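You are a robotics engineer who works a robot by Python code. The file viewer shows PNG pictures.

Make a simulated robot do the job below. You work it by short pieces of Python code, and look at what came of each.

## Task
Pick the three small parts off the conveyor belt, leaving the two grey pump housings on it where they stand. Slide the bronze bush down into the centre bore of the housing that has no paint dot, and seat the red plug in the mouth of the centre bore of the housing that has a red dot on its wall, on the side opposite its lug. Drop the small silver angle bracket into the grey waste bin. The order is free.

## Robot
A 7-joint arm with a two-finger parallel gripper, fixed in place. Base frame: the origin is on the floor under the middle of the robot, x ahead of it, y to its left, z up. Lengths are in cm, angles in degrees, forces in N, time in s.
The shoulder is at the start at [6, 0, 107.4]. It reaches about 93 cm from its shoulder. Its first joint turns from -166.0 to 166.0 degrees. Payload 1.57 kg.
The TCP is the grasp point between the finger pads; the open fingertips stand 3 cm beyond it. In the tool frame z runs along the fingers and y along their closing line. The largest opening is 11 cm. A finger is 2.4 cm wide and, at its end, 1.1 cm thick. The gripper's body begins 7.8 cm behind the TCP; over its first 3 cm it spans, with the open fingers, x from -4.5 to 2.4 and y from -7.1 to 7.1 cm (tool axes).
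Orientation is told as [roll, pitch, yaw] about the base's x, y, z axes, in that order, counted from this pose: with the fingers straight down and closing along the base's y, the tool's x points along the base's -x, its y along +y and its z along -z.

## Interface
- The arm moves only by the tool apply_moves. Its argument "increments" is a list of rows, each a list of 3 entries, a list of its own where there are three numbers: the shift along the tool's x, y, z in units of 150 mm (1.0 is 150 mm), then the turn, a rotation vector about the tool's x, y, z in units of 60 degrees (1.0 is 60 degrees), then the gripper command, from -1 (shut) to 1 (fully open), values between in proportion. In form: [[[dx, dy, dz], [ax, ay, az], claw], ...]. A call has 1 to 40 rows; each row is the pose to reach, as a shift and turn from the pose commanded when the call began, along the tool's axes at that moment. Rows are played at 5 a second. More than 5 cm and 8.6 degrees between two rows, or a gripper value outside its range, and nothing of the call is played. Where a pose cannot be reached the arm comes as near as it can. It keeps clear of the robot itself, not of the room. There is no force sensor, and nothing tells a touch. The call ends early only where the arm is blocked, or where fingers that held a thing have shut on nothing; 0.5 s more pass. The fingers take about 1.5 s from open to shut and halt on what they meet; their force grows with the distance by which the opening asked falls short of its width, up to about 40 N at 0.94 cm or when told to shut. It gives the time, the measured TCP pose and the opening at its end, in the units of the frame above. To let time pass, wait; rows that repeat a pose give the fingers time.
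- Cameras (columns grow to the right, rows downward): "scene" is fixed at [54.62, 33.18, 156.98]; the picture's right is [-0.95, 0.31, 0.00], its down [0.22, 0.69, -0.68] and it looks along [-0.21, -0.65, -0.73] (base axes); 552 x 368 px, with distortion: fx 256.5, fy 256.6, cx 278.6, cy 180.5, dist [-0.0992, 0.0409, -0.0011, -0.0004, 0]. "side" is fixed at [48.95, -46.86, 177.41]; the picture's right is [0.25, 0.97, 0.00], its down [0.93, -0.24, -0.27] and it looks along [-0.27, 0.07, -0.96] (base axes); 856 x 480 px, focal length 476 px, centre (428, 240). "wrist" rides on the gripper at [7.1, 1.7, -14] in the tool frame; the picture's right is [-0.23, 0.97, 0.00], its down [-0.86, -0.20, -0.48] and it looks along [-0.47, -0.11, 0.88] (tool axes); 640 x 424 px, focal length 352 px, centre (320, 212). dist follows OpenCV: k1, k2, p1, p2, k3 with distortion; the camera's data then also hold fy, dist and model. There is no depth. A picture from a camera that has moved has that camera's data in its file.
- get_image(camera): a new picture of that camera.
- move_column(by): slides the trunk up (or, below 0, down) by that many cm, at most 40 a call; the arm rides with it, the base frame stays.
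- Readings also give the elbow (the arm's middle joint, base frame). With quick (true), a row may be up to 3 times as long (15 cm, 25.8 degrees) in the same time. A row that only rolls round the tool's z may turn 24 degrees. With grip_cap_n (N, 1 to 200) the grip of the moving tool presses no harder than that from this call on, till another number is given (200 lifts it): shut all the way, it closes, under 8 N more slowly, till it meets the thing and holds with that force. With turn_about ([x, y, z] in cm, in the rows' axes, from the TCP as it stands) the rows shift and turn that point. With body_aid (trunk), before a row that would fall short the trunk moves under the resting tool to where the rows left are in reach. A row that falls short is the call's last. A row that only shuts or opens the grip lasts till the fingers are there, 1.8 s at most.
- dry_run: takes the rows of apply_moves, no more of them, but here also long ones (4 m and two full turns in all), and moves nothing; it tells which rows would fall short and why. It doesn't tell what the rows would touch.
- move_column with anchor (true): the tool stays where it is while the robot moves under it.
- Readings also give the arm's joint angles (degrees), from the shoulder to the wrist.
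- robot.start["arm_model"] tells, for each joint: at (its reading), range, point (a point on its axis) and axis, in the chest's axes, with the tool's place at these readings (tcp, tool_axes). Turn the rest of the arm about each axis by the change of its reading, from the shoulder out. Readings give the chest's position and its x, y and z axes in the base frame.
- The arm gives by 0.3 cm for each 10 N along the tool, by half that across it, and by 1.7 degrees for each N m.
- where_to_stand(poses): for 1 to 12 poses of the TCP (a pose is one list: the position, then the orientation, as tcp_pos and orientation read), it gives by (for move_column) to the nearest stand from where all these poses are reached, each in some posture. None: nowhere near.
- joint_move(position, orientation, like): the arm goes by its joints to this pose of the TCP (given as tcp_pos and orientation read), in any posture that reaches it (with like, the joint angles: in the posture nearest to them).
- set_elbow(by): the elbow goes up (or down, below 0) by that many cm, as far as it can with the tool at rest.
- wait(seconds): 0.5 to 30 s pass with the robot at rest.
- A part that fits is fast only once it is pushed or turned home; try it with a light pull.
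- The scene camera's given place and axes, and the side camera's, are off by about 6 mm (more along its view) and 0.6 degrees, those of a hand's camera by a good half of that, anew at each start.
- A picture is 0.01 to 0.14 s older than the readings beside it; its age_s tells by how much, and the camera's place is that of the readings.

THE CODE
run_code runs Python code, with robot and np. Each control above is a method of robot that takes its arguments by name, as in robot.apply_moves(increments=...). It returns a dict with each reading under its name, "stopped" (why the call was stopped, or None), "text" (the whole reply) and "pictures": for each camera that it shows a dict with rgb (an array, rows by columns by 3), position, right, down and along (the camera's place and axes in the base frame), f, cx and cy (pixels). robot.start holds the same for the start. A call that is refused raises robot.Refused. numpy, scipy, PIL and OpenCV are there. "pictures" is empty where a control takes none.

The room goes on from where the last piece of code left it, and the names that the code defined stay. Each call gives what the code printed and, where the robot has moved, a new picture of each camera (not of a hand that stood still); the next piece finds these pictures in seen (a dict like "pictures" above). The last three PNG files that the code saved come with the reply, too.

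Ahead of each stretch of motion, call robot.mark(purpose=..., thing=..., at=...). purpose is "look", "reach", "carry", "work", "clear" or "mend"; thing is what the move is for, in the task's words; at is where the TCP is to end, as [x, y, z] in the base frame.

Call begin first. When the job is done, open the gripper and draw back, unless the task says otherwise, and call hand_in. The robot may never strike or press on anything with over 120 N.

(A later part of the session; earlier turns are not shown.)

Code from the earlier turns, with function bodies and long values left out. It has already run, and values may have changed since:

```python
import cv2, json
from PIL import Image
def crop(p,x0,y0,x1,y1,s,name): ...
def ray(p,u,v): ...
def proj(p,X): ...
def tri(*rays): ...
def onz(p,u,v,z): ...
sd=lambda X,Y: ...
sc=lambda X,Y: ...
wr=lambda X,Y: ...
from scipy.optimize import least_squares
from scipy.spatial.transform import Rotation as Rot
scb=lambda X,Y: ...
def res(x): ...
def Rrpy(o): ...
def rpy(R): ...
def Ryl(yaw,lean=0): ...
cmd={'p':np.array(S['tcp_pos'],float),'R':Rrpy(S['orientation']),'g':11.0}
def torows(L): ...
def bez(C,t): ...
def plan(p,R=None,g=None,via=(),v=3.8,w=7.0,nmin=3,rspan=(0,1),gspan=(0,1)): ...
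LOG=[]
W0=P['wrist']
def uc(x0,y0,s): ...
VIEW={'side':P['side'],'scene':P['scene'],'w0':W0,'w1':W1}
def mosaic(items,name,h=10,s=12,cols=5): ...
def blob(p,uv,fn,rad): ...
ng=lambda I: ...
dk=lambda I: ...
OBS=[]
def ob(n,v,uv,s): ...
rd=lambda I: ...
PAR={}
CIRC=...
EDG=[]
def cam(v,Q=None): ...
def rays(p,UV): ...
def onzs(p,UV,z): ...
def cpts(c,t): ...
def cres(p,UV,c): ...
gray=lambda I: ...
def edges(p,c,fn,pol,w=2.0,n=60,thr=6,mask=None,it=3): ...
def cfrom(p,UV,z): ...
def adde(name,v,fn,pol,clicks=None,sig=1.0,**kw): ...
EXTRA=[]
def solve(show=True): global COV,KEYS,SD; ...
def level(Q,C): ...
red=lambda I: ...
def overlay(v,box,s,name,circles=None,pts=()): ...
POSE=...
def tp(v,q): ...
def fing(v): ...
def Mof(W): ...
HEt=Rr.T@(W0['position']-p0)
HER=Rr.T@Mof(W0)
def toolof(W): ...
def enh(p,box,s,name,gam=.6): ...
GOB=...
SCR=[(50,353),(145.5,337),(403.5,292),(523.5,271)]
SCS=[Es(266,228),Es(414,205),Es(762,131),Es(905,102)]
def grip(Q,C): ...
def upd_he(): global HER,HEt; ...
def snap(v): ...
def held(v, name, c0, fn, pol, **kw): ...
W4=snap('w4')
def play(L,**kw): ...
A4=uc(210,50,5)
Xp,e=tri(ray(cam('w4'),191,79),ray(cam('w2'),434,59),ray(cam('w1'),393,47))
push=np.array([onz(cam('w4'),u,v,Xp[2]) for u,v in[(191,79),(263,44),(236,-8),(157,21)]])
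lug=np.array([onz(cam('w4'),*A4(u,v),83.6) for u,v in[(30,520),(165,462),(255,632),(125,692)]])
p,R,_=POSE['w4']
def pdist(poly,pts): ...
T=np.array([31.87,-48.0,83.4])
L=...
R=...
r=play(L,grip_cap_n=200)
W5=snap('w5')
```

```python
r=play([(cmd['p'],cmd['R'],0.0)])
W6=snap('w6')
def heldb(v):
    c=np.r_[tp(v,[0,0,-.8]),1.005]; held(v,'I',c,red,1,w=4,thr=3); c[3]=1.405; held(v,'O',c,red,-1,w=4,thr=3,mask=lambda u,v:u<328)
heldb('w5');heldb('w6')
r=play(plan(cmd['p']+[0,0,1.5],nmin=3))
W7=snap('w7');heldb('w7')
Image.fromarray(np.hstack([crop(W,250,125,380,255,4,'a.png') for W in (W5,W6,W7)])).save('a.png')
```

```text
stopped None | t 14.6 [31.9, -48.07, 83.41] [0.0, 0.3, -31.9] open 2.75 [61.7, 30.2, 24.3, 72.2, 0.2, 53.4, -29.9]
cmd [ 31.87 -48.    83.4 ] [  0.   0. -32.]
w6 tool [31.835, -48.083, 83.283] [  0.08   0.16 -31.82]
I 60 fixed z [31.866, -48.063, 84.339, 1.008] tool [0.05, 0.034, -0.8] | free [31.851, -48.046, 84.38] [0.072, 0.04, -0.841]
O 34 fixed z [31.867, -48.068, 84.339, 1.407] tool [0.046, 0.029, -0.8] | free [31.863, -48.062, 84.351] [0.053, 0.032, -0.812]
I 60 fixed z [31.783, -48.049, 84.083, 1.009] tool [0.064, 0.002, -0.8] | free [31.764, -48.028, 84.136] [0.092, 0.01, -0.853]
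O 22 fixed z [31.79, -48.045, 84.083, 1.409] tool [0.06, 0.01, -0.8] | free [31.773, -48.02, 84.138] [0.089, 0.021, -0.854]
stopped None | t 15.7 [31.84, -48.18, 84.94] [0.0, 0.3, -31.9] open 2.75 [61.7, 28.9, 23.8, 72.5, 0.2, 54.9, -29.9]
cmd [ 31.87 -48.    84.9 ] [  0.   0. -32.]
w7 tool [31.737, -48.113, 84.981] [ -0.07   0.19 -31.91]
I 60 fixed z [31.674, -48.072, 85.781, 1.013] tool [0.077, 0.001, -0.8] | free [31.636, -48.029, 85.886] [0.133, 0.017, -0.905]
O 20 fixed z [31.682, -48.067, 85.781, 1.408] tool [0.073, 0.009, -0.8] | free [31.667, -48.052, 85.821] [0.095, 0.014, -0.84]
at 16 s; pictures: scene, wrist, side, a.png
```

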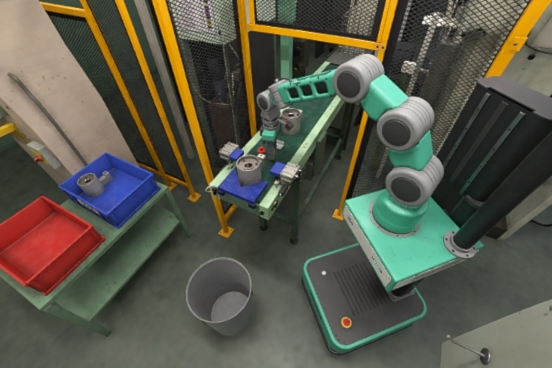

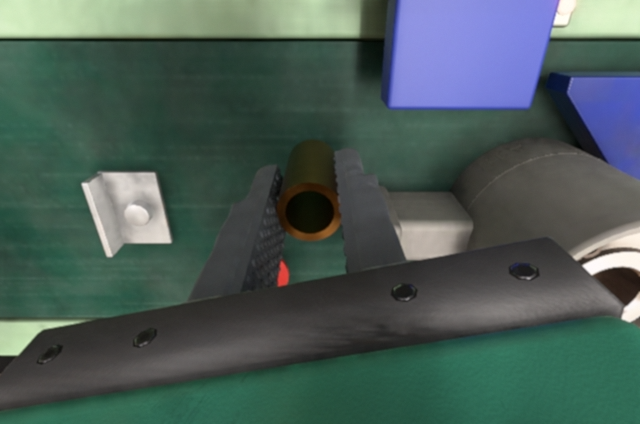

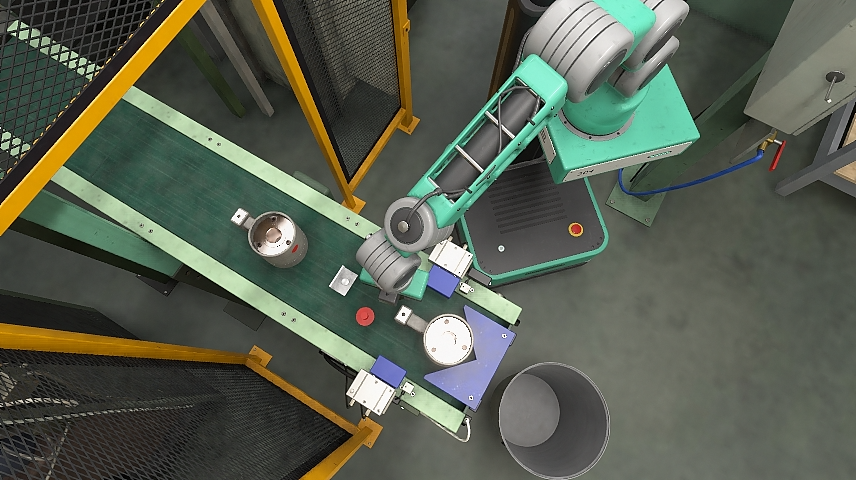

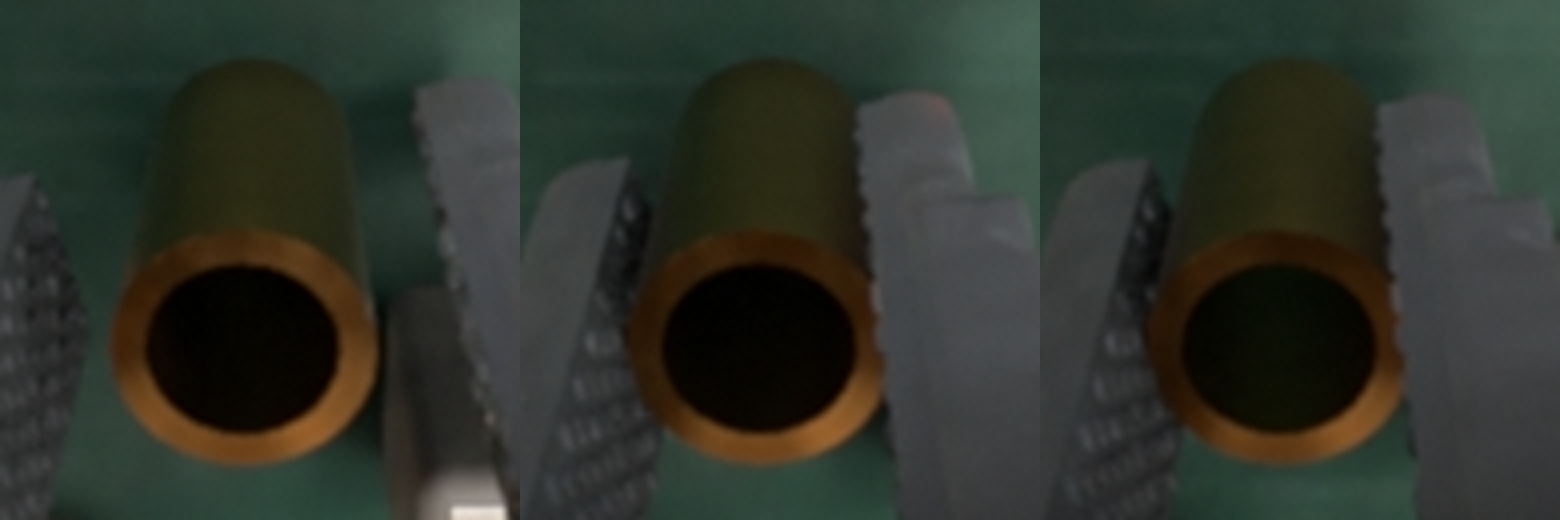

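```python
robot.mark(purpose='carry',thing='bronze bush',at=[43.8,-41.3,90.1])
p=cmd['p']
L=plan([43.85,-41.3,94.0],via=[(p[0],p[1],95),(p[0],p[1],98),(42,-42.3,97.5)],v=2.4)
for q,_,_ in L: print(q, round(np.hypot(q[0]-43.74,q[1]+41.27)-6.1,1), round(q[2]-5.1-88.3,1))
assert all(max(np.hypot(q[0]-43.74,q[1]+41.27)-6.1,q[2]-5.1-88.3)>1.2 or np.hypot(q[0]-43.74,q[1]+41.27)<2 for q,_,_ in L)
r=play(L)
W8=snap('w8');heldb('w8')
overlay('w8',(210,50,430,260),5,'a.png',['H2rim','H2bore','H2boss'],[[PAR[f'b2{i}_{a}'] for a in 'xyz'] for i in (1,2,3)])
```

```text
[ 31.87 -48.    85.2 ] 7.5 -8.2
[ 31.87 -48.    86.03] 7.5 -7.4
[ 31.88 -47.99  87.33] 7.5 -6.1
[ 31.93 -47.97  88.99] 7.5 -4.4
[ 32.09 -47.88  90.94] 7.3 -2.5
[ 32.54 -47.62  93.04] 6.8 -0.4
[ 33.61 -47.02  94.95] 5.6 1.6
[ 35.34 -46.05  96.13] 3.6 2.7
[ 37.3  -44.95  96.55] 1.3 3.1
[ 39.18 -43.9   96.47] -0.8 3.1
[ 40.85 -42.96  96.08] -2.8 2.7
[ 42.22 -42.2   95.5 ] -4.3 2.1
[ 43.18 -41.67  94.83] -5.4 1.4
[ 43.7  -41.38  94.24] -6.0 0.8
[ 43.85 -41.3   94.  ] -6.0 0.6
stopped None | t 19.2 [43.85, -41.29, 93.97] [0.0, 0.3, -31.9] open 2.75 [47.5, 26.6, 18.6, 68.4, 0.1, 66.5, -15.7]
cmd [ 43.85 -41.3   94.  ] [  0.   0. -32.]
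w8 tool [43.903, -41.45, 94.01] [ -0.03   0.17 -31.9 ]
I 22 fixed z [43.824, -41.423, 94.81, 1.058] tool [0.084, -0.019, -0.8] | free [43.657, -41.223, 95.312] [0.333, 0.062, -1.301]
O 8 fixed z [43.712, -41.685, 94.81, 1.307] tool [0.041, -0.301, -0.8] | free [44.041, -42.068, 93.888] [-0.443, -0.451, 0.12]
at 19 s; pictures: scene, wrist, side, a.png
```

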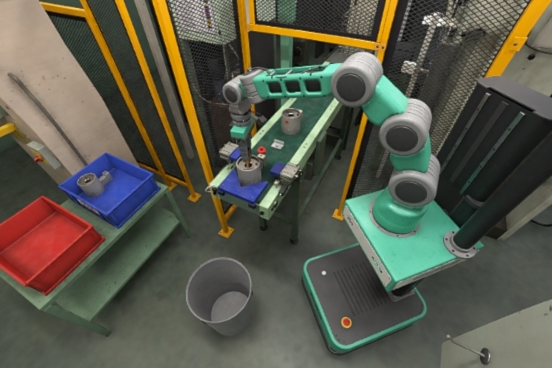

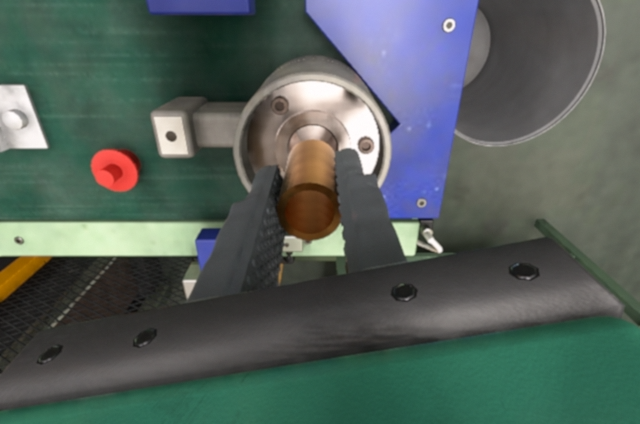

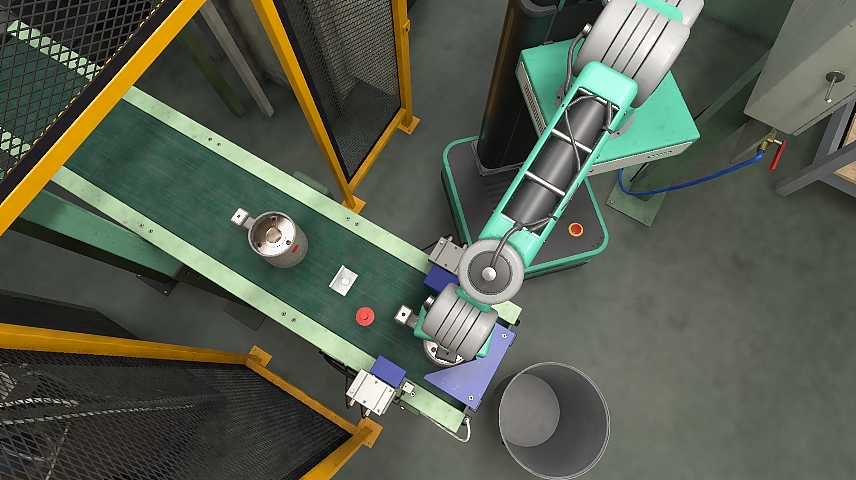

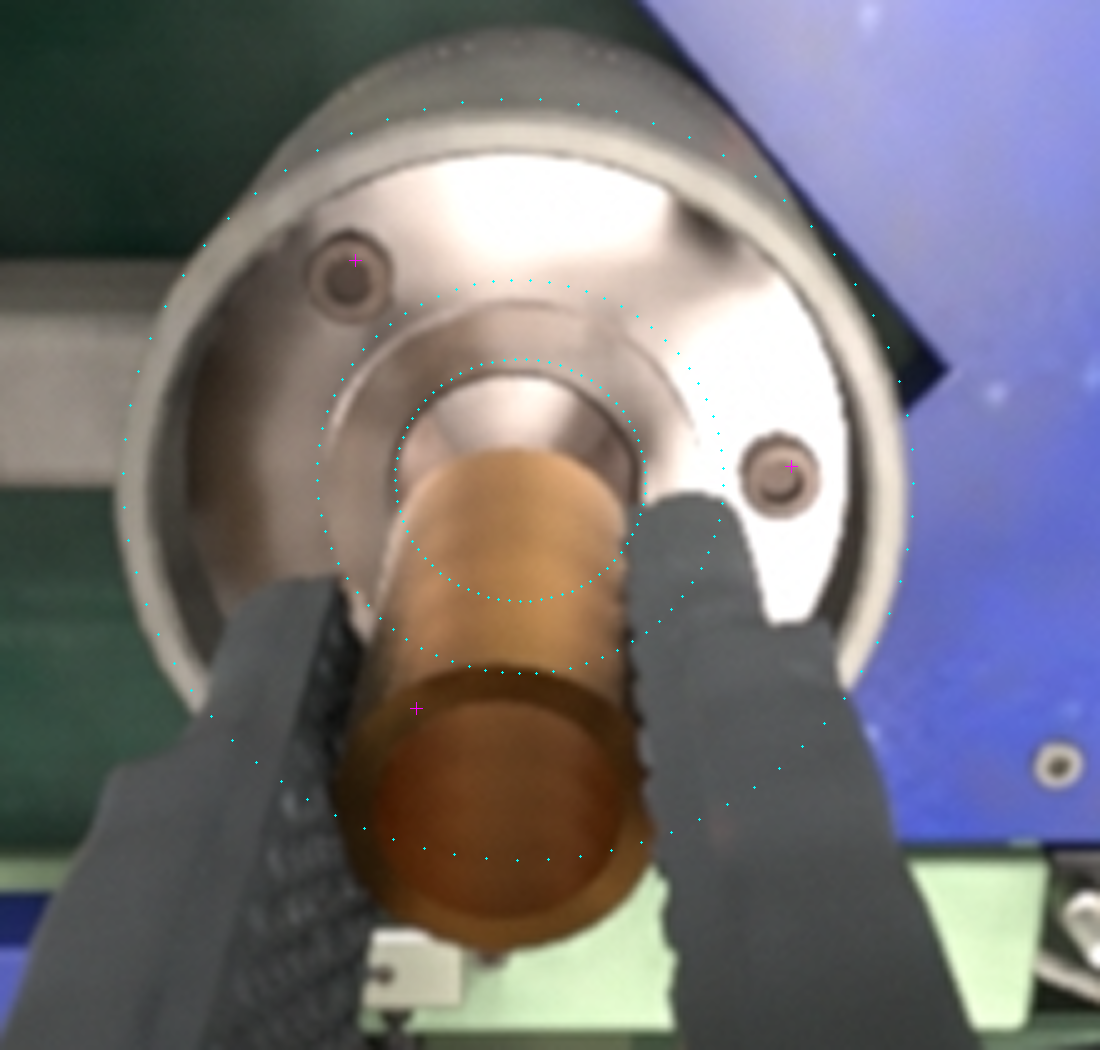

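```python
import inspect
NS=(.08,.12)
def solve(show=True):
    names=sorted({o[0] for o in OBS})
    for n in names:
        if n+'_x' not in PAR:
            X,_=tri(*[ray(cam(v),*uv) for m,v,uv,s in OBS if m==n]); PAR[n+'_x'],PAR[n+'_y'],PAR[n+'_z']=X
    used={o[1] for o in OBS}|{e[1] for e in EDG}
    for v in used:
        if v[0]=='w':
            for i in range(6): PAR.setdefault(f'n_{v}_{i}',0.)
    K=list(PAR); x0=np.array([PAR[k] for k in K],float)
    mu=x0.copy(); sg=np.full(len(K),5.)
    for i,k in enumerate(K):
        if k[:-1]=='he': mu[i]=0; sg[i]=.25
        elif k[:-1] in('side','scene'): mu[i]=0; sg[i]=.5 if int(k[-1])<3 else .45
        elif k.startswith('n_'): mu[i]=0; sg[i]=NS[0] if int(k[-1])<3 else NS[1]
    def F(x):
        Q=dict(zip(K,x)); C={v:cam(v,Q) for v in used}; r=[]
        for n,v,uv,s in OBS: r.append((proj(C[v],[Q[n+'_x'],Q[n+'_y'],Q[n+'_z']])[0]-uv)/s)
        for n,v,E,s in EDG: r.append(cres(C[v],E,[Q[k] for k in CIRC[n]])/s)
        for f in EXTRA: r.append(np.atleast_1d(f(Q,C)))
        r.append((x-mu)/sg); return np.concatenate(r)
    s=least_squares(F,x0,loss='soft_l1',f_scale=1.5,max_nfev=8)
    PAR.update(zip(K,s.x)); global SD; SD=dict(zip(K,np.sqrt(np.diag(np.linalg.inv(s.jac.T@s.jac)))))
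    print('cost',s.cost); print(' '.join(f'{k}={PAR[k]:.3f}({SD[k]:.2f})' for k in K if '_' not in k and SD[k]<4 and not k.startswith(('side','scene'))))
    if show:
        for n in names: print(n,np.array([PAR[n+'_'+a] for a in 'xyz']),[(v,round(float(np.linalg.norm(proj(cam(v),[PAR[n+'_'+a] for a in 'xyz'])[0]-uv)),1)) for m,v,uv,_ in OBS if m==n])
        print([(n,v,round(float(np.sqrt((cres(cam(v),E,[PAR[k] for k in CIRC[n]])**2).mean())),2)) for n,v,E,_ in EDG])
        for v in sorted(used):
            if v[0]=='w': print(v,np.array([PAR[f'n_{v}_{i}'] for i in range(6)]))
def camtool(Q=None):
    Q=PAR if Q is None else Q
    e=np.array([Q[f'he{i}'] for i in range(6)]); M=HER@Rot.from_rotvec(e[3:],degrees=True).as_matrix()
    return dict(position=HEt+HER@e[:3],right=M[:,0],down=M[:,1],along=M[:,2],f=W0['f'],cx=320.,cy=212.)
def truepose(v,Q=None,C=None):
    c=cam(v,Q) if C is None else C[v]; t=camtool(Q); R=Mof(c)@Mof(t).T; return c['position']-R@t['position'],R
def grip(Q,C):
    r=[]; t=camtool(Q)
    for v,sx,sy,uv in GOB: r+=list((proj(t,[sx*Q['ga'],sy*(POSE[v][2]/2+Q['gd']),Q['gz']])[0]-uv)/.8)
    Y=[-Q['sy2'],-Q['sy1'],Q['sy1'],Q['sy2']]; p,R=truepose('w0',Q,C)
    for y,uv in zip(Y,SCR): r+=list((proj(t,[Q['sx'],y,Q['sz']])[0]-uv)/1.5)
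    for y,uv in zip(Y,SCS): r+=list((proj(C['side'],p+R@[-Q['sx'],y,Q['sz']])[0]-uv)/np.array([.7,1.5]))
    r+=[(Q['ga']-1.1)/.15,Q['gd']/.15,(Q['gz']-2.9)/.15,(Q['sx']-2.3)/.15]
    return np.array(r)
EXTRA[:]=[level,grip,lambda Q,C:(Q['cz']-Q['bz'])/.01]
A8=uc(210,50,5)
ob('b21','w8',A8(350,276),.4);ob('b22','w8',A8(781,478),.4);ob('lug2','w8',blob(W8,(171,136),dk,8),.3)
ob('Vs2','w8',A8(1058,766),.4);ob('Vs1','w8',blob(W8,(449,25),red,10),.4);ob('sD','w8',blob(W8,(19,240),ng,7),.6)
adde('H2rim','w8',gray,-1,[A8(115,480),A8(907,480),A8(510,115),A8(190,705),A8(850,680)],w=2,n=90,thr=6,mask=lambda u,v:v<185)
adde('flange','w8',red,-1,w=4,mask=lambda u,v:v>160)
adde('bush2I','w5',red,1,w=4,thr=3);adde('bush2O','w5',red,-1,w=4,thr=3)
ob('brk3','w5',(145.5,182.5),.8);ob('brk4','w5',(164,257),.8);ob('brk3','w8',(25,84),.8);ob('brk4','w8',(48.5,148.5),.8)
solve()
for v in('w5','w8'):
    p,R=truepose(v);print(v,p,rpy(R))
mosaic([(n+' '+v,VIEW[v],uv) for n,v,uv,s in OBS if v in('w5','w8')],'b.png',h=10,s=9,cols=5)
Image.fromarray(np.hstack([crop(W,265,125,355,255,6,'a.png') for W in (W7,W8)])).save('a.png')
```

```text
H2rim w8 35 [ 43.83 -41.44  88.     4.59]
flange w8 37 [ 34.86 -56.06  80.3    1.89]
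bush2I w5 60 [ 31.91 -48.11  84.23   1.02]
bush2O w5 52 [ 31.91 -48.11  84.23   1.42]
cost 78.98391495248111
he0=0.416(0.03) he1=0.113(0.08) he2=0.303(0.16) he3=-0.075(0.11) he4=0.138(0.09) he5=-0.012(0.10) bx=29.129(0.05) by=-50.280(0.06) bz=84.237(0.19) bR=1.416(0.01) br=1.001(0.01) belt=78.501(0.21) px=34.770(0.06) py=-55.943(0.08) fz=80.301(0.19) fR=1.895(0.01) kz=81.794(0.20) kR=0.700(0.02) h2x=43.780(0.07) h2y=-41.281(0.07) h1x=15.735(0.07) h1y=-69.246(0.09) rimz=88.023(0.18) rimR=4.600(0.01) boz=86.689(0.18) boR=1.547(0.01) baseR=4.664(0.07) ga=1.178(0.02) gd=0.081(0.04) gz=2.827(0.14) sx=2.316(0.06) sy1=2.534(0.03) sy2=4.633(0.05) sz=-8.844(0.17) cx=31.860(0.06) cy=-48.014(0.06) cz=84.209(0.19) botz=81.084(0.68) botR=1.550(0.17)
Vs1 [ 45.54 -29.9   80.53] [('side', 0.0), ('scene', 0.1), ('w8', 0.0)]
Vs2 [ 55.15 -39.55  80.65] [('side', 0.4), ('scene', 0.5), ('w4', 0.3), ('w8', 0.1)]
b11 [ 12.45 -68.72  86.95] [('side', 0.9), ('w1', 0.2)]
b12 [ 17.88 -66.71  86.95] [('side', 0.2), ('w0', 0.2)]
b13 [ 16.89 -72.46  86.94] [('side', 0.9), ('w0', 0.6), ('w1', 0.3)]
b21 [ 40.51 -40.66  86.94] [('side', 0.3), ('w1', 0.3), ('w4', 0.2), ('w8', 0.1)]
b22 [ 45.88 -38.72  86.94] [('side', 0.5), ('w1', 0.1), ('w4', 0.2), ('w8', 0.4)]
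b23 [ 44.88 -44.34  86.94] [('side', 0.1), ('w1', 0.3), ('w4', 0.2)]
brk2 [ 26.98 -61.71  80.41] [('side', 0.4), ('w1', 0.4)]
brk3 [ 25.76 -55.64  78.45] [('side', 0.0), ('w1', 0.3), ('w5', 0.4), ('w8', 0.3)]
brk4 [ 29.42 -59.39  78.45] [('side', 0.1), ('w1', 0.1), ('w2', 0.6), ('w5', 0.3), ('w8', 0.4)]
brkd [ 26.58 -58.42  79.32] [('side', 0.2), ('w1', 0.2)]
dot [ 19.03 -65.98  85.54] [('side', 0.1), ('scene', 0.1), ('w1', 0.1)]
lug1 [  8.73 -76.37  83.81] [('side', 0.2), ('w1', 0.4)]
lug2 [ 36.79 -48.28  83.81] [('scene', 0.3), ('side', 0.1), ('w1', 0.1), ('w2', 0.1), ('w4', 0.1), ('w8', 0.1)]
sA [ 12.93 -55.21  78.69] [('side', 0.0), ('w0', 0.1), ('w1', 0.1), ('scene', 0.2), ('w2', 0.0)]
sB [ 14.69 -53.45  78.69] [('side', 0.0), ('w0', 0.1), ('w1', 0.1), ('scene', 0.6), ('w2', 0.1)]
sC [ 29.84 -72.12  78.69] [('side', 0.0), ('scene', 0.2), ('w4', 0.1)]
sD [ 31.61 -70.37  78.69] [('side', 0.0), ('scene', 0.5), ('w4', 0.1), ('w8', 0.2)]
sE [-13.51 -81.64  78.69] [('side', 0.0), ('w0', 0.0)]
sF [-11.74 -79.87  78.69] [('side', 0.0), ('w0', 0.0)]
sG [  3.41 -98.55  78.69] [('side', 0.1), ('w0', 0.1)]
sH [  5.17 -96.78  78.69] [('side', 0.1), ('w0', 0.1)]
[('bushO', 'w1', 0.13), ('bushI', 'w1', 0.27), ('bushO', 'side', 0.08), ('bushI', 'side', 0.07), ('flange', 'w1', 0.12), ('flange', 'side', 0.19), ('knob', 'w1', 0.16), ('H2bore', 'w1', 0.49), ('H1bore', 'w1', 0.97), ('H2rim', 'w1', 0.25), ('H1rim', 'w1', 0.69), ('H2rim', 'side', 0.13), ('H1rim', 'w0', 0.29), ('bushO', 'w2', 0.17), ('bushI', 'w2', 0.12), ('flange', 'w2', 0.13), ('H1base', 'w2', 0.25), ('bush2O', 'w4', 0.26), ('bush2I', 'w4', 0.34), ('flange', 'w4', 0.13), ('H2rim', 'w4', 0.19), ('H2bot', 'w4', 0.23), ('bush2I', 'side2', 0.12), ('H2rim', 'w8', 0.27), ('flange', 'w8', 0.17), ('bush2I', 'w5', 0.26), ('bush2O',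 'w5', 0.24)]
w0 [ 0.01  0.01 -0.03 -0.07  0.01 -0.01]
w1 [ 0.    0.04  0.01 -0.04 -0.01  0.01]
w2 [ 0.01 -0.03  0.02  0.    0.02 -0.04]
w4 [-0.03  0.08  0.02 -0.   -0.01 -0.02]
w5 [ 0.   -0.08  0.05  0.05 -0.04  0.01]
w8 [ 0.05 -0.07 -0.14  0.03  0.01 -0.01]
w5 [ 31.85 -48.07  83.44] [  0.04   0.3  -32.3 ]
w8 [ 43.84 -41.32  94.09] [ -0.02   0.2  -31.89]
at 19 s; pictures: b.png, a.png
```

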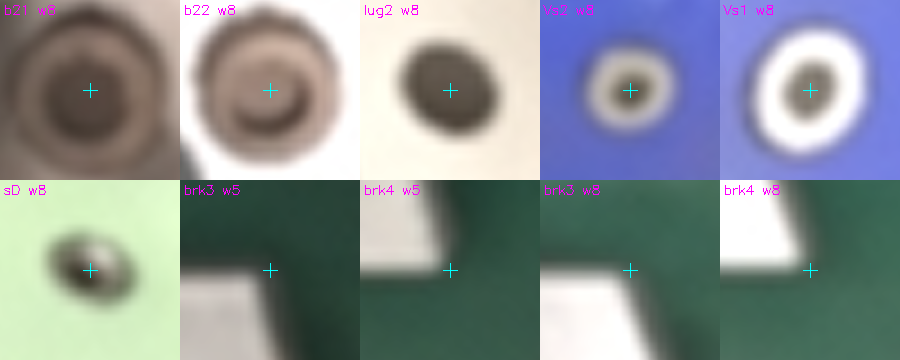

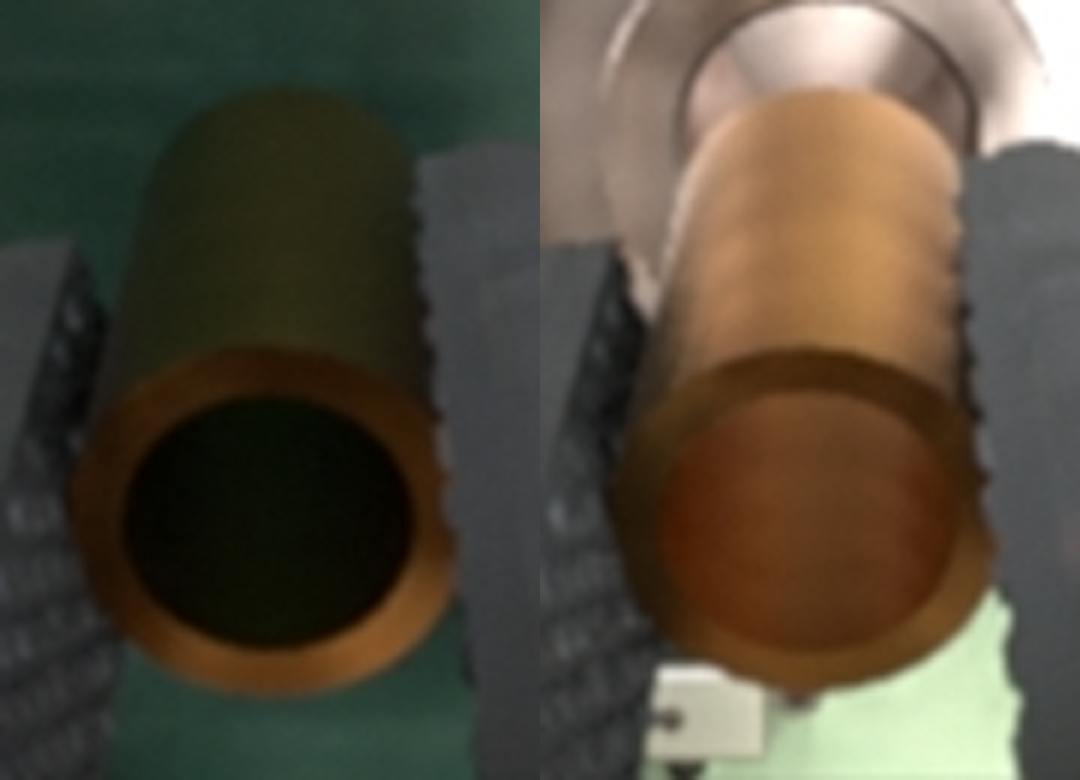

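```python
p5,R5=truepose('w5');p8,R8=truepose('w8')
top=R5.T@(np.array([PAR['cx'],PAR['cy'],PAR['cz']])-p5); bot=R5.T@(np.array([PAR['cx'],PAR['cy'],78.25])-p5);print(np.round(top,3).tolist(),np.round(bot,3).tolist())
top[1]=bot[1]=0.02; top[2]+=.08;bot[2]+=.08
Tw=p8+R8@top;Bw=p8+R8@bot;print(Tw,Bw,PAR['h2x'],PAR['h2y'])
rb=lambda I:I[...,0]-I[...,2]
E,c=edges(cam('w8'),np.r_[Bw+[0,0,.15],1.41],lambda I:I[...,2],1,w=3,thr=4,mask=lambda u,v:v<152);print(len(E),c)
f=least_squares(lambda x:cres(cam('w8'),E,[x[0],x[1],c[2],1.41]),c[:2]);print(f.x)
overlay('w8',(260,100,370,250),7,'a.png',['H2bore',np.r_[Tw,1.41],np.r_[Tw,1.0],np.r_[Bw+[0,0,.15],1.41]])
```

```text
[0.026, 0.051, -0.77] [-0.004, 0.046, 5.19]
[ 43.83 -41.29  94.78] [ 43.84 -41.3   88.82] 43.78042276754894 -41.28050849892633
20 [ 43.62 -41.11  88.97   1.1 ]
[ 43.88 -41.37]
at 19 s; pictures: a.png
```

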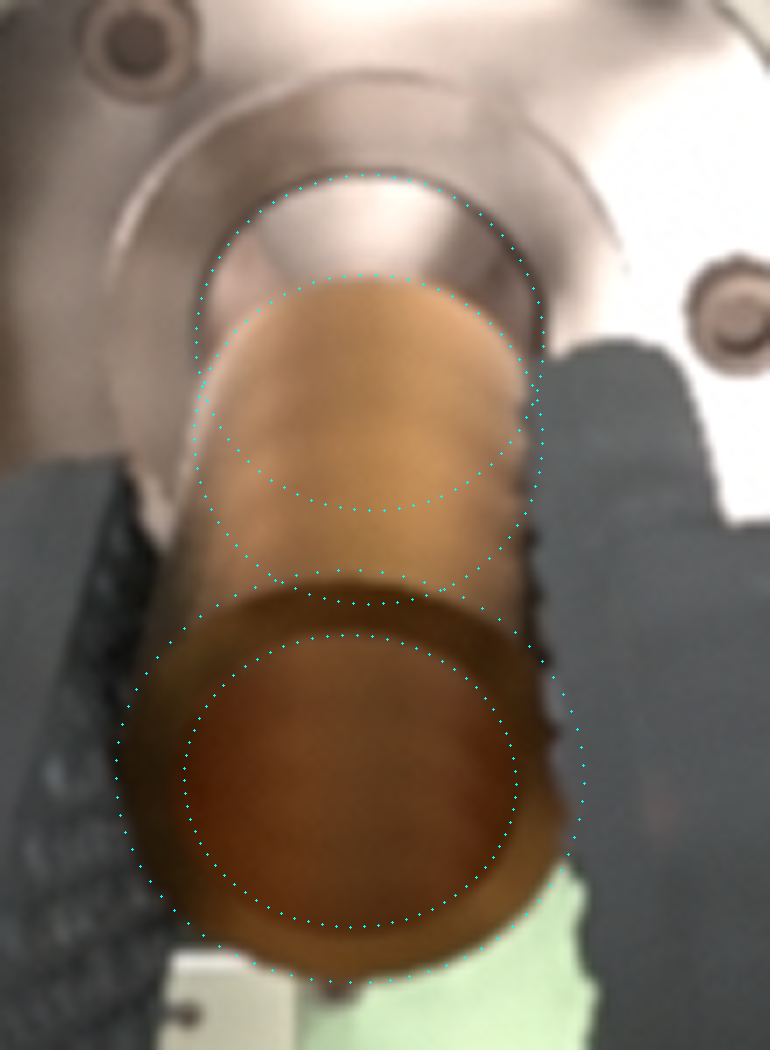

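```python
robot.mark(purpose='work',thing='bronze bush',at=[43.78,-41.27,90.15])
T=np.array([43.78,-41.27,90.15])
r=play(plan(T,via=[(T[0],T[1],93.5)],nmin=8))
W9=snap('w9')
Image.fromarray(np.hstack([crop(W,255,105,365,255,5,'a.png') for W in (W8,W9)])).save('a.png')
```

```text
stopped None | t 21.2 [43.86, -41.34, 90.02] [0.0, 0.3, -31.9] open 2.75 [47.5, 28.5, 20.5, 69.1, 0.1, 62.1, -15.8]
cmd [ 43.78 -41.27  90.15] [  0.   0. -32.]
w9 tool [43.724, -41.303, 90.085] [ -0.02   0.3  -31.89]
at 21 s; pictures: scene, wrist, side, a.png
```

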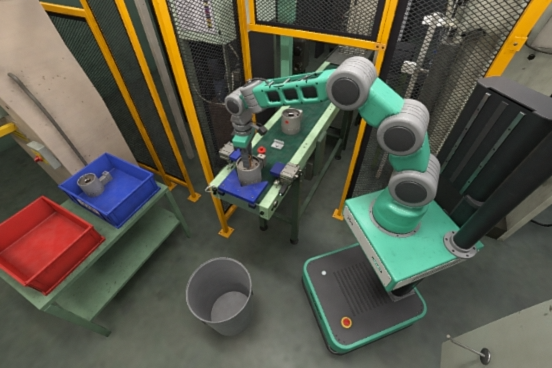

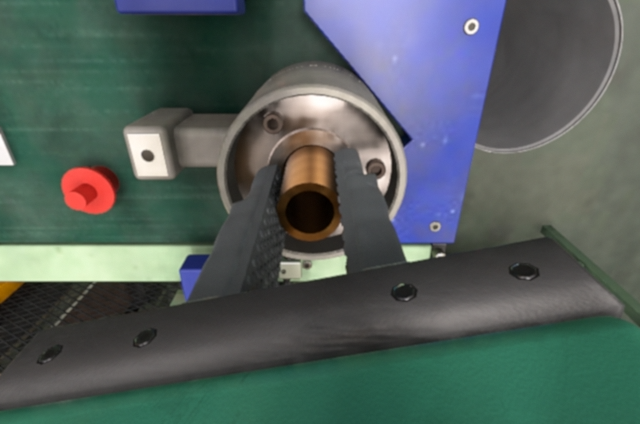

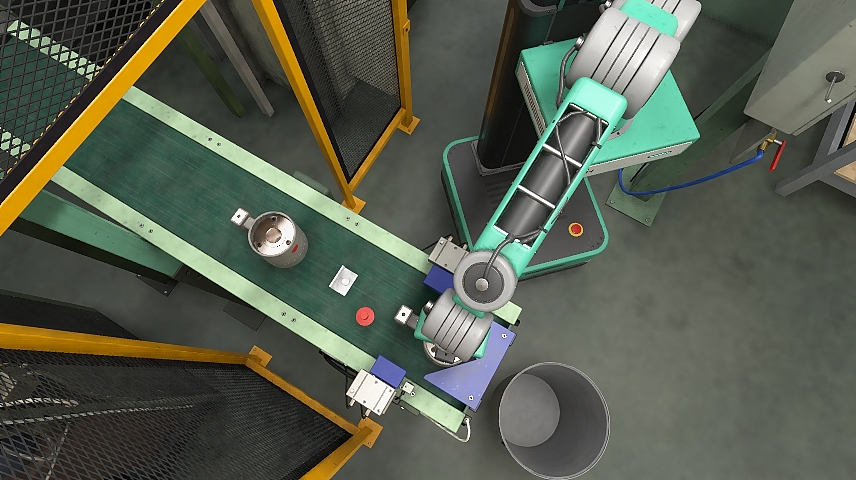

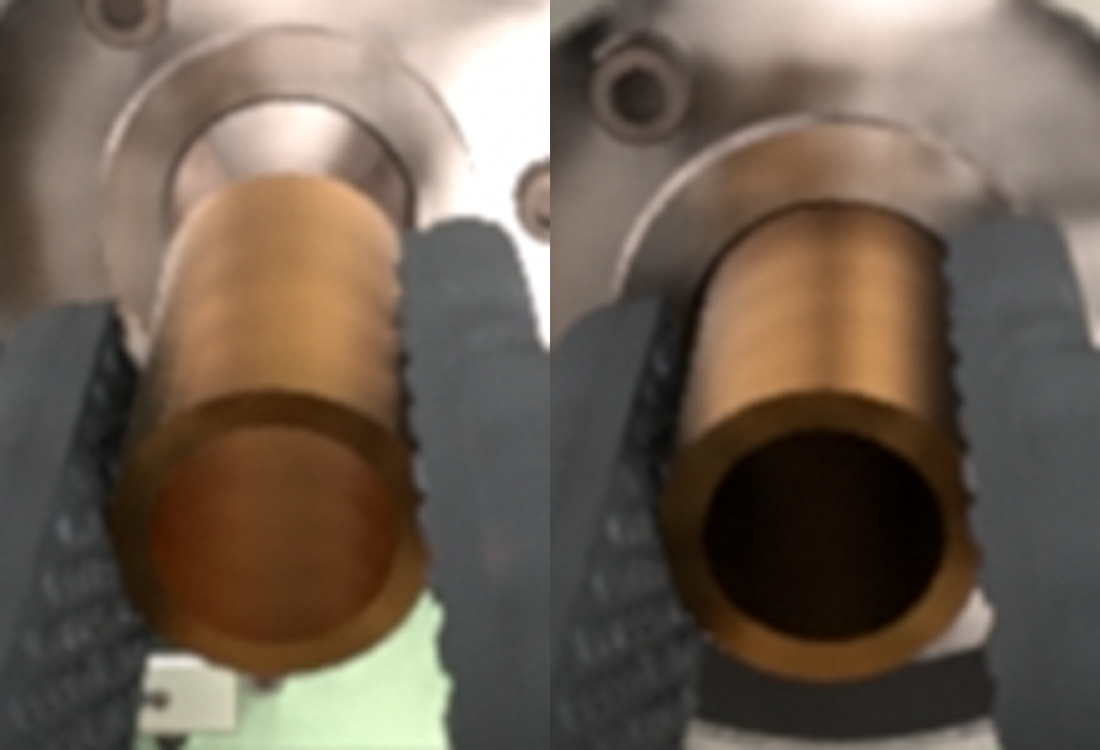

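```python
r=play([(cmd['p'],cmd['R'],3.4)])
W10=snap('w10')
Image.fromarray(np.hstack([crop(W,255,105,365,255,5,'a.png') for W in (W9,W10)])).save('a.png')
```

```text
stopped None | t 21.9 [43.75, -41.34, 90.17] [0.0, 0.3, -31.9] open 3.45 [47.5, 28.5, 20.4, 69.0, 0.1, 62.2, -15.8]
cmd [ 43.78 -41.27  90.15] [  0.   0. -32.]
w10 tool [43.889, -41.381, 90.313] [  0.07   0.2  -31.86]
at 22 s; pictures: scene, wrist, side, a.png
```

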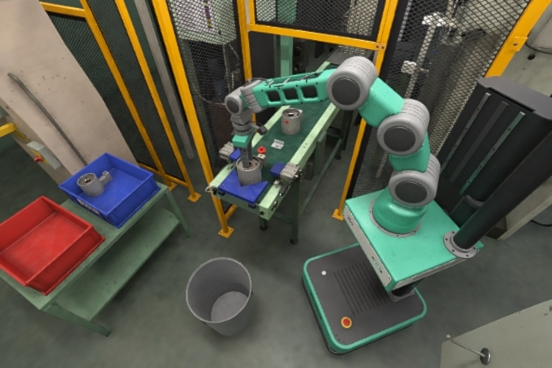

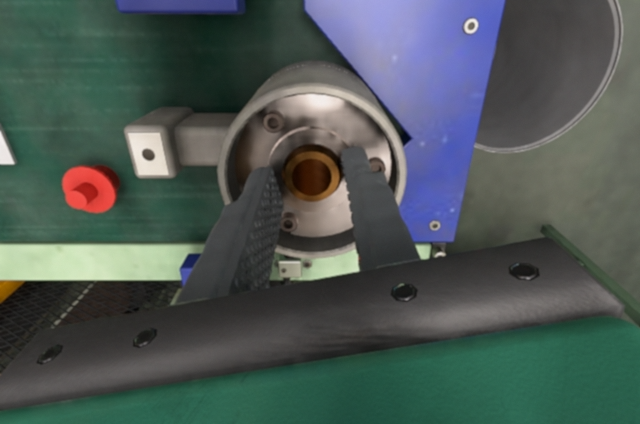

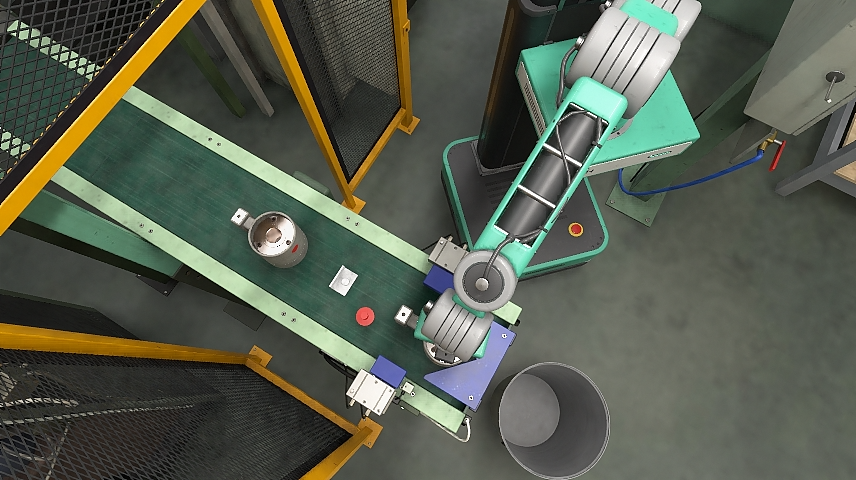

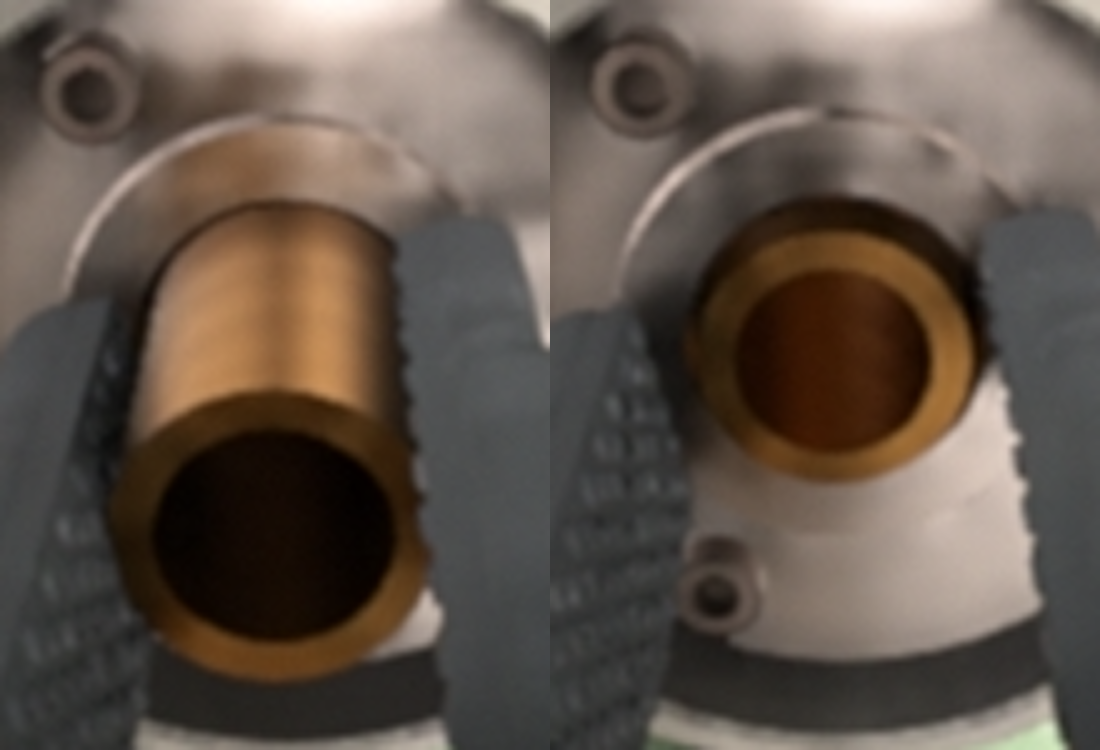

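```python
A10=lambda X,Y:uc(255,105,5)(X-550,Y)
ob('b21','w10',A10(641,89),.5);ob('b23','w10',A10(717,597),.4);ob('lug2','w10',blob(W10,(148,154),dk,9),.3)
ob('Vs2','w10',blob(W10,(434,226),red,7.5),.4);ob('Vs1','w10',blob(W10,(471,26),red,11),.4)
adde('H2rim','w10',gray,-1,[(217,170),(407,170),(312,258),(312,83)],w=2.5,n=90,thr=6,mask=lambda u,v:v<200)
adde('flange','w10',red,-1,w=4,mask=lambda u,v:v>180)
adde('knob','w10',gray,-1,[(64.5,200),(86.5,200),(75,190),(75,210)],thr=1.5,n=30,w=2)
adde('knob','w8',gray,-1,thr=1.5,n=30,w=2)
PAR.update(dx=43.8,dy=-41.3,dz=87.3,stR=1.3,stz=78.3)
CIRC.update(bush3O=('dx','dy','dz','bR'),bush3I=('dx','dy','dz','br'),stem=('px','py','stz','stR'))
grn=lambda I:I[...,1]
adde('bush3I','w10',grn,1,[A10(735,360),A10(932,360),A10(833,270),A10(833,451)],thr=2)
adde('bush3O','w10',rb,-1,[A10(697,356),A10(975,356),A10(833,229),A10(833,483)],thr=2.5)
adde('stem','w2',rd,-1,w=3,thr=3,mask=lambda u,v:v<249)
adde('stem','w10',rd,-1,w=3,thr=3,mask=lambda u,v:v<176 and u>98)
EXTRA.append(lambda Q,C:[(Q['dx']-Q['h2x'])/.07,(Q['dy']-Q['h2y'])/.07,(Q['botR']-1.53)/.03])
solve(False)
overlay('w10',(45,150,135,230),10,'a.png',['flange','knob','stem',[PAR['px'],PAR['py'],PAR['fz'],.7]])
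overlay('w10',(255,115,375,235),8,'b.png',['bush3O','bush3I','H2bore'])
```

```text
H2rim w10 31 [ 43.84 -41.26  88.02   4.64]
flange w10 31 [ 34.88 -55.99  80.3    1.89]
knob w10 23 [ 34.87 -56.06  81.79   0.73]
knob w8 21 [ 34.75 -56.    81.79   0.74]
bush3I w10 60 [ 43.87 -41.35  87.3    1.02]
bush3O w10 54 [ 43.86 -41.32  87.3    1.4 ]
stem w2 21 [ 34.74 -55.91  78.3    1.23]
stem w10 14 [ 34.89 -55.87  78.3    1.17]
cost 108.85289913525781
he0=0.428(0.03) he1=0.131(0.08) he2=0.329(0.17) he3=-0.058(0.11) he4=0.104(0.09) he5=0.021(0.10) bx=29.165(0.05) by=-50.320(0.06) bz=84.216(0.19) bR=1.415(0.01) br=1.006(0.00) belt=78.482(0.21) px=34.817(0.06) py=-55.998(0.07) fz=80.255(0.20) fR=1.895(0.01) kz=81.819(0.20) kR=0.722(0.01) h2x=43.831(0.06) h2y=-41.306(0.06) h1x=15.756(0.07) h1y=-69.300(0.09) rimz=88.018(0.19) rimR=4.610(0.01) boz=86.686(0.19) boR=1.548(0.01) baseR=4.669(0.07) ga=1.171(0.02) gd=0.071(0.04) gz=2.783(0.15) sx=2.293(0.06) sy1=2.534(0.03) sy2=4.633(0.05) sz=-8.851(0.17) cx=31.910(0.05) cy=-48.037(0.06) cz=84.212(0.19) botz=81.191(0.24) botR=1.527(0.03) dx=43.883(0.07) dy=-41.417(0.07) dz=87.125(0.21) stR=1.216(0.05) stz=78.162(0.22)
at 22 s; pictures: a.png, b.png
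```

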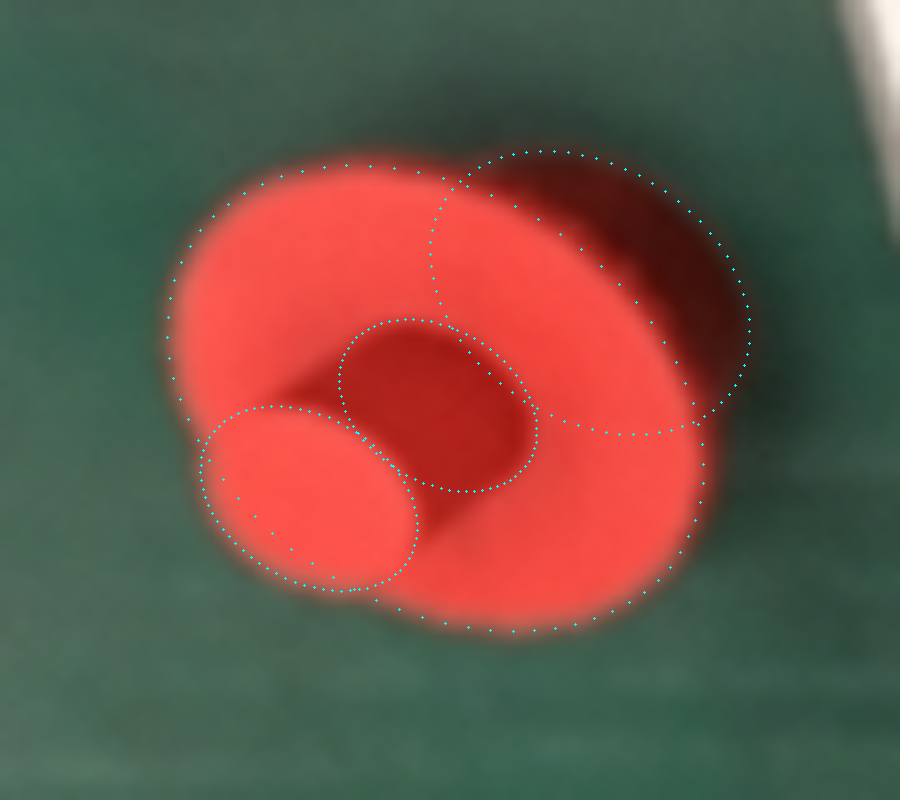

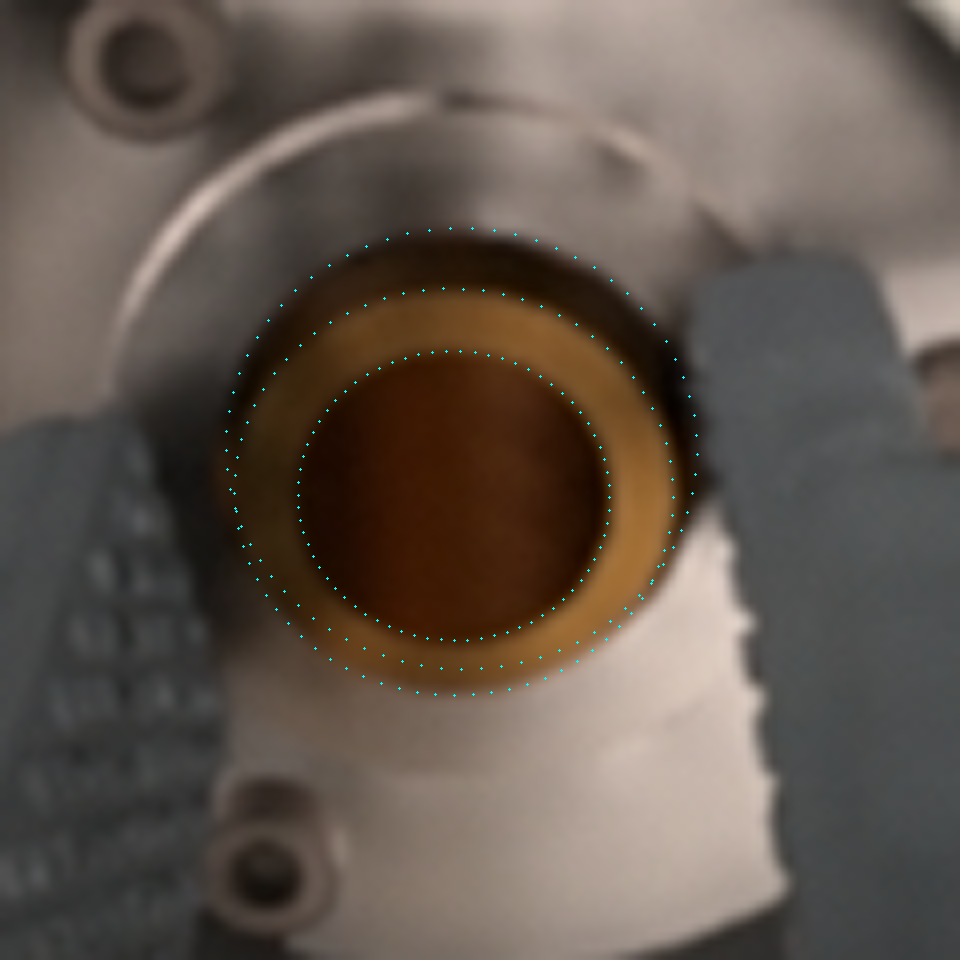

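```python
Rp=Ryl(-65,10); Rq=Ryl(-82,10)
def tcp_for(xy,z,R,zt=2.25): return np.array([xy[0]-zt*R[0,2],xy[1]-zt*R[1,2],z])
Tp=tcp_for((PAR['px'],PAR['py']),83.55,Rp); print(Tp)
H1=(PAR['h1x'],PAR['h1y'])
print(robot.dry_run(increments=torows([(cmd['p']+[0,0,4],cmd['R'],3.4),(Tp+[0,0,8],Rp,3.4),(Tp,Rp,3.4),(Tp+[0,0,12],Rp,3.4),(tcp_for(H1,96,Rq),Rq,3.4),(tcp_for(H1,89.5,Rq),Rq,3.4)]))['text'])
robot.mark(purpose='clear',thing='bronze bush',at=[43.4,-41.9,93.6])
r=play(plan([43.4,-41.9,93.6],via=[cmd['p']+[0,0,2.5]],nmin=3))
robot.mark(purpose='reach',thing='red plug',at=[float(x) for x in Tp])
L=plan(Tp,Rp,3.4,via=[(39,-49,96),(Tp[0],Tp[1],95),(Tp[0],Tp[1],92)],v=3.0,rspan=(0,.75))
for q,R,_ in L:
    t=q+3*R[:,2]; print(t,round(np.hypot(t[0]-43.8,t[1]+41.3)-4.7-3.1,1),round(t[2]-88.3,1))
    assert max(np.hypot(t[0]-43.8,t[1]+41.3)-4.7-3.1,t[2]-88.3)>1.5
r=play(L)
W11=snap('w11')
overlay('w11',(240,110,390,240),7,'a.png',['flange','knob','stem'])
```

```text
[ 34.65 -55.64  83.55]
every row is in reach
stopped None | t 22.9 [43.33, -42.06, 93.67] [0.0, 0.2, -31.9] open 3.45 [48.3, 27.1, 18.7, 68.1, 0.1, 66.2, -16.5]
cmd [ 43.4 -41.9  93.6] [  0.   0. -32.]
[ 43.2  -42.25  90.71] -6.7 2.4
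[ 42.62 -43.23  91.  ] -5.5 2.7
[ 41.74 -44.73  91.36] -3.8 3.1
[ 40.59 -46.66  91.67] -1.5 3.4
[ 39.25 -48.9   91.8 ] 1.1 3.5
[ 37.79 -51.3   91.56] 3.9 3.3
[ 36.38 -53.62  90.62] 6.6 2.3
[ 35.38 -55.26  88.62] 8.5 0.3
[ 35.   -55.92  86.17] 9.3 -2.1
[ 34.89 -56.08  83.94] 9.5 -4.4
[ 34.87 -56.11  82.17] 9.5 -6.1
[ 34.87 -56.12  81.01] 9.5 -7.3
[ 34.87 -56.12  80.6 ] 9.5 -7.7
stopped None | t 25.9 [34.6, -55.76, 83.53] [0.1, -10.0, -64.7] open 3.45 [62.7, 38.6, 21.8, 61.8, 0.5, 47.9, 1.6]
cmd [ 34.65 -55.64  83.55] [ -0. -10. -65.]
w11 tool [34.497, -55.836, 83.474] [  0.03  -9.86 -64.78]
at 26 s; pictures: scene, wrist, side, a.png
```

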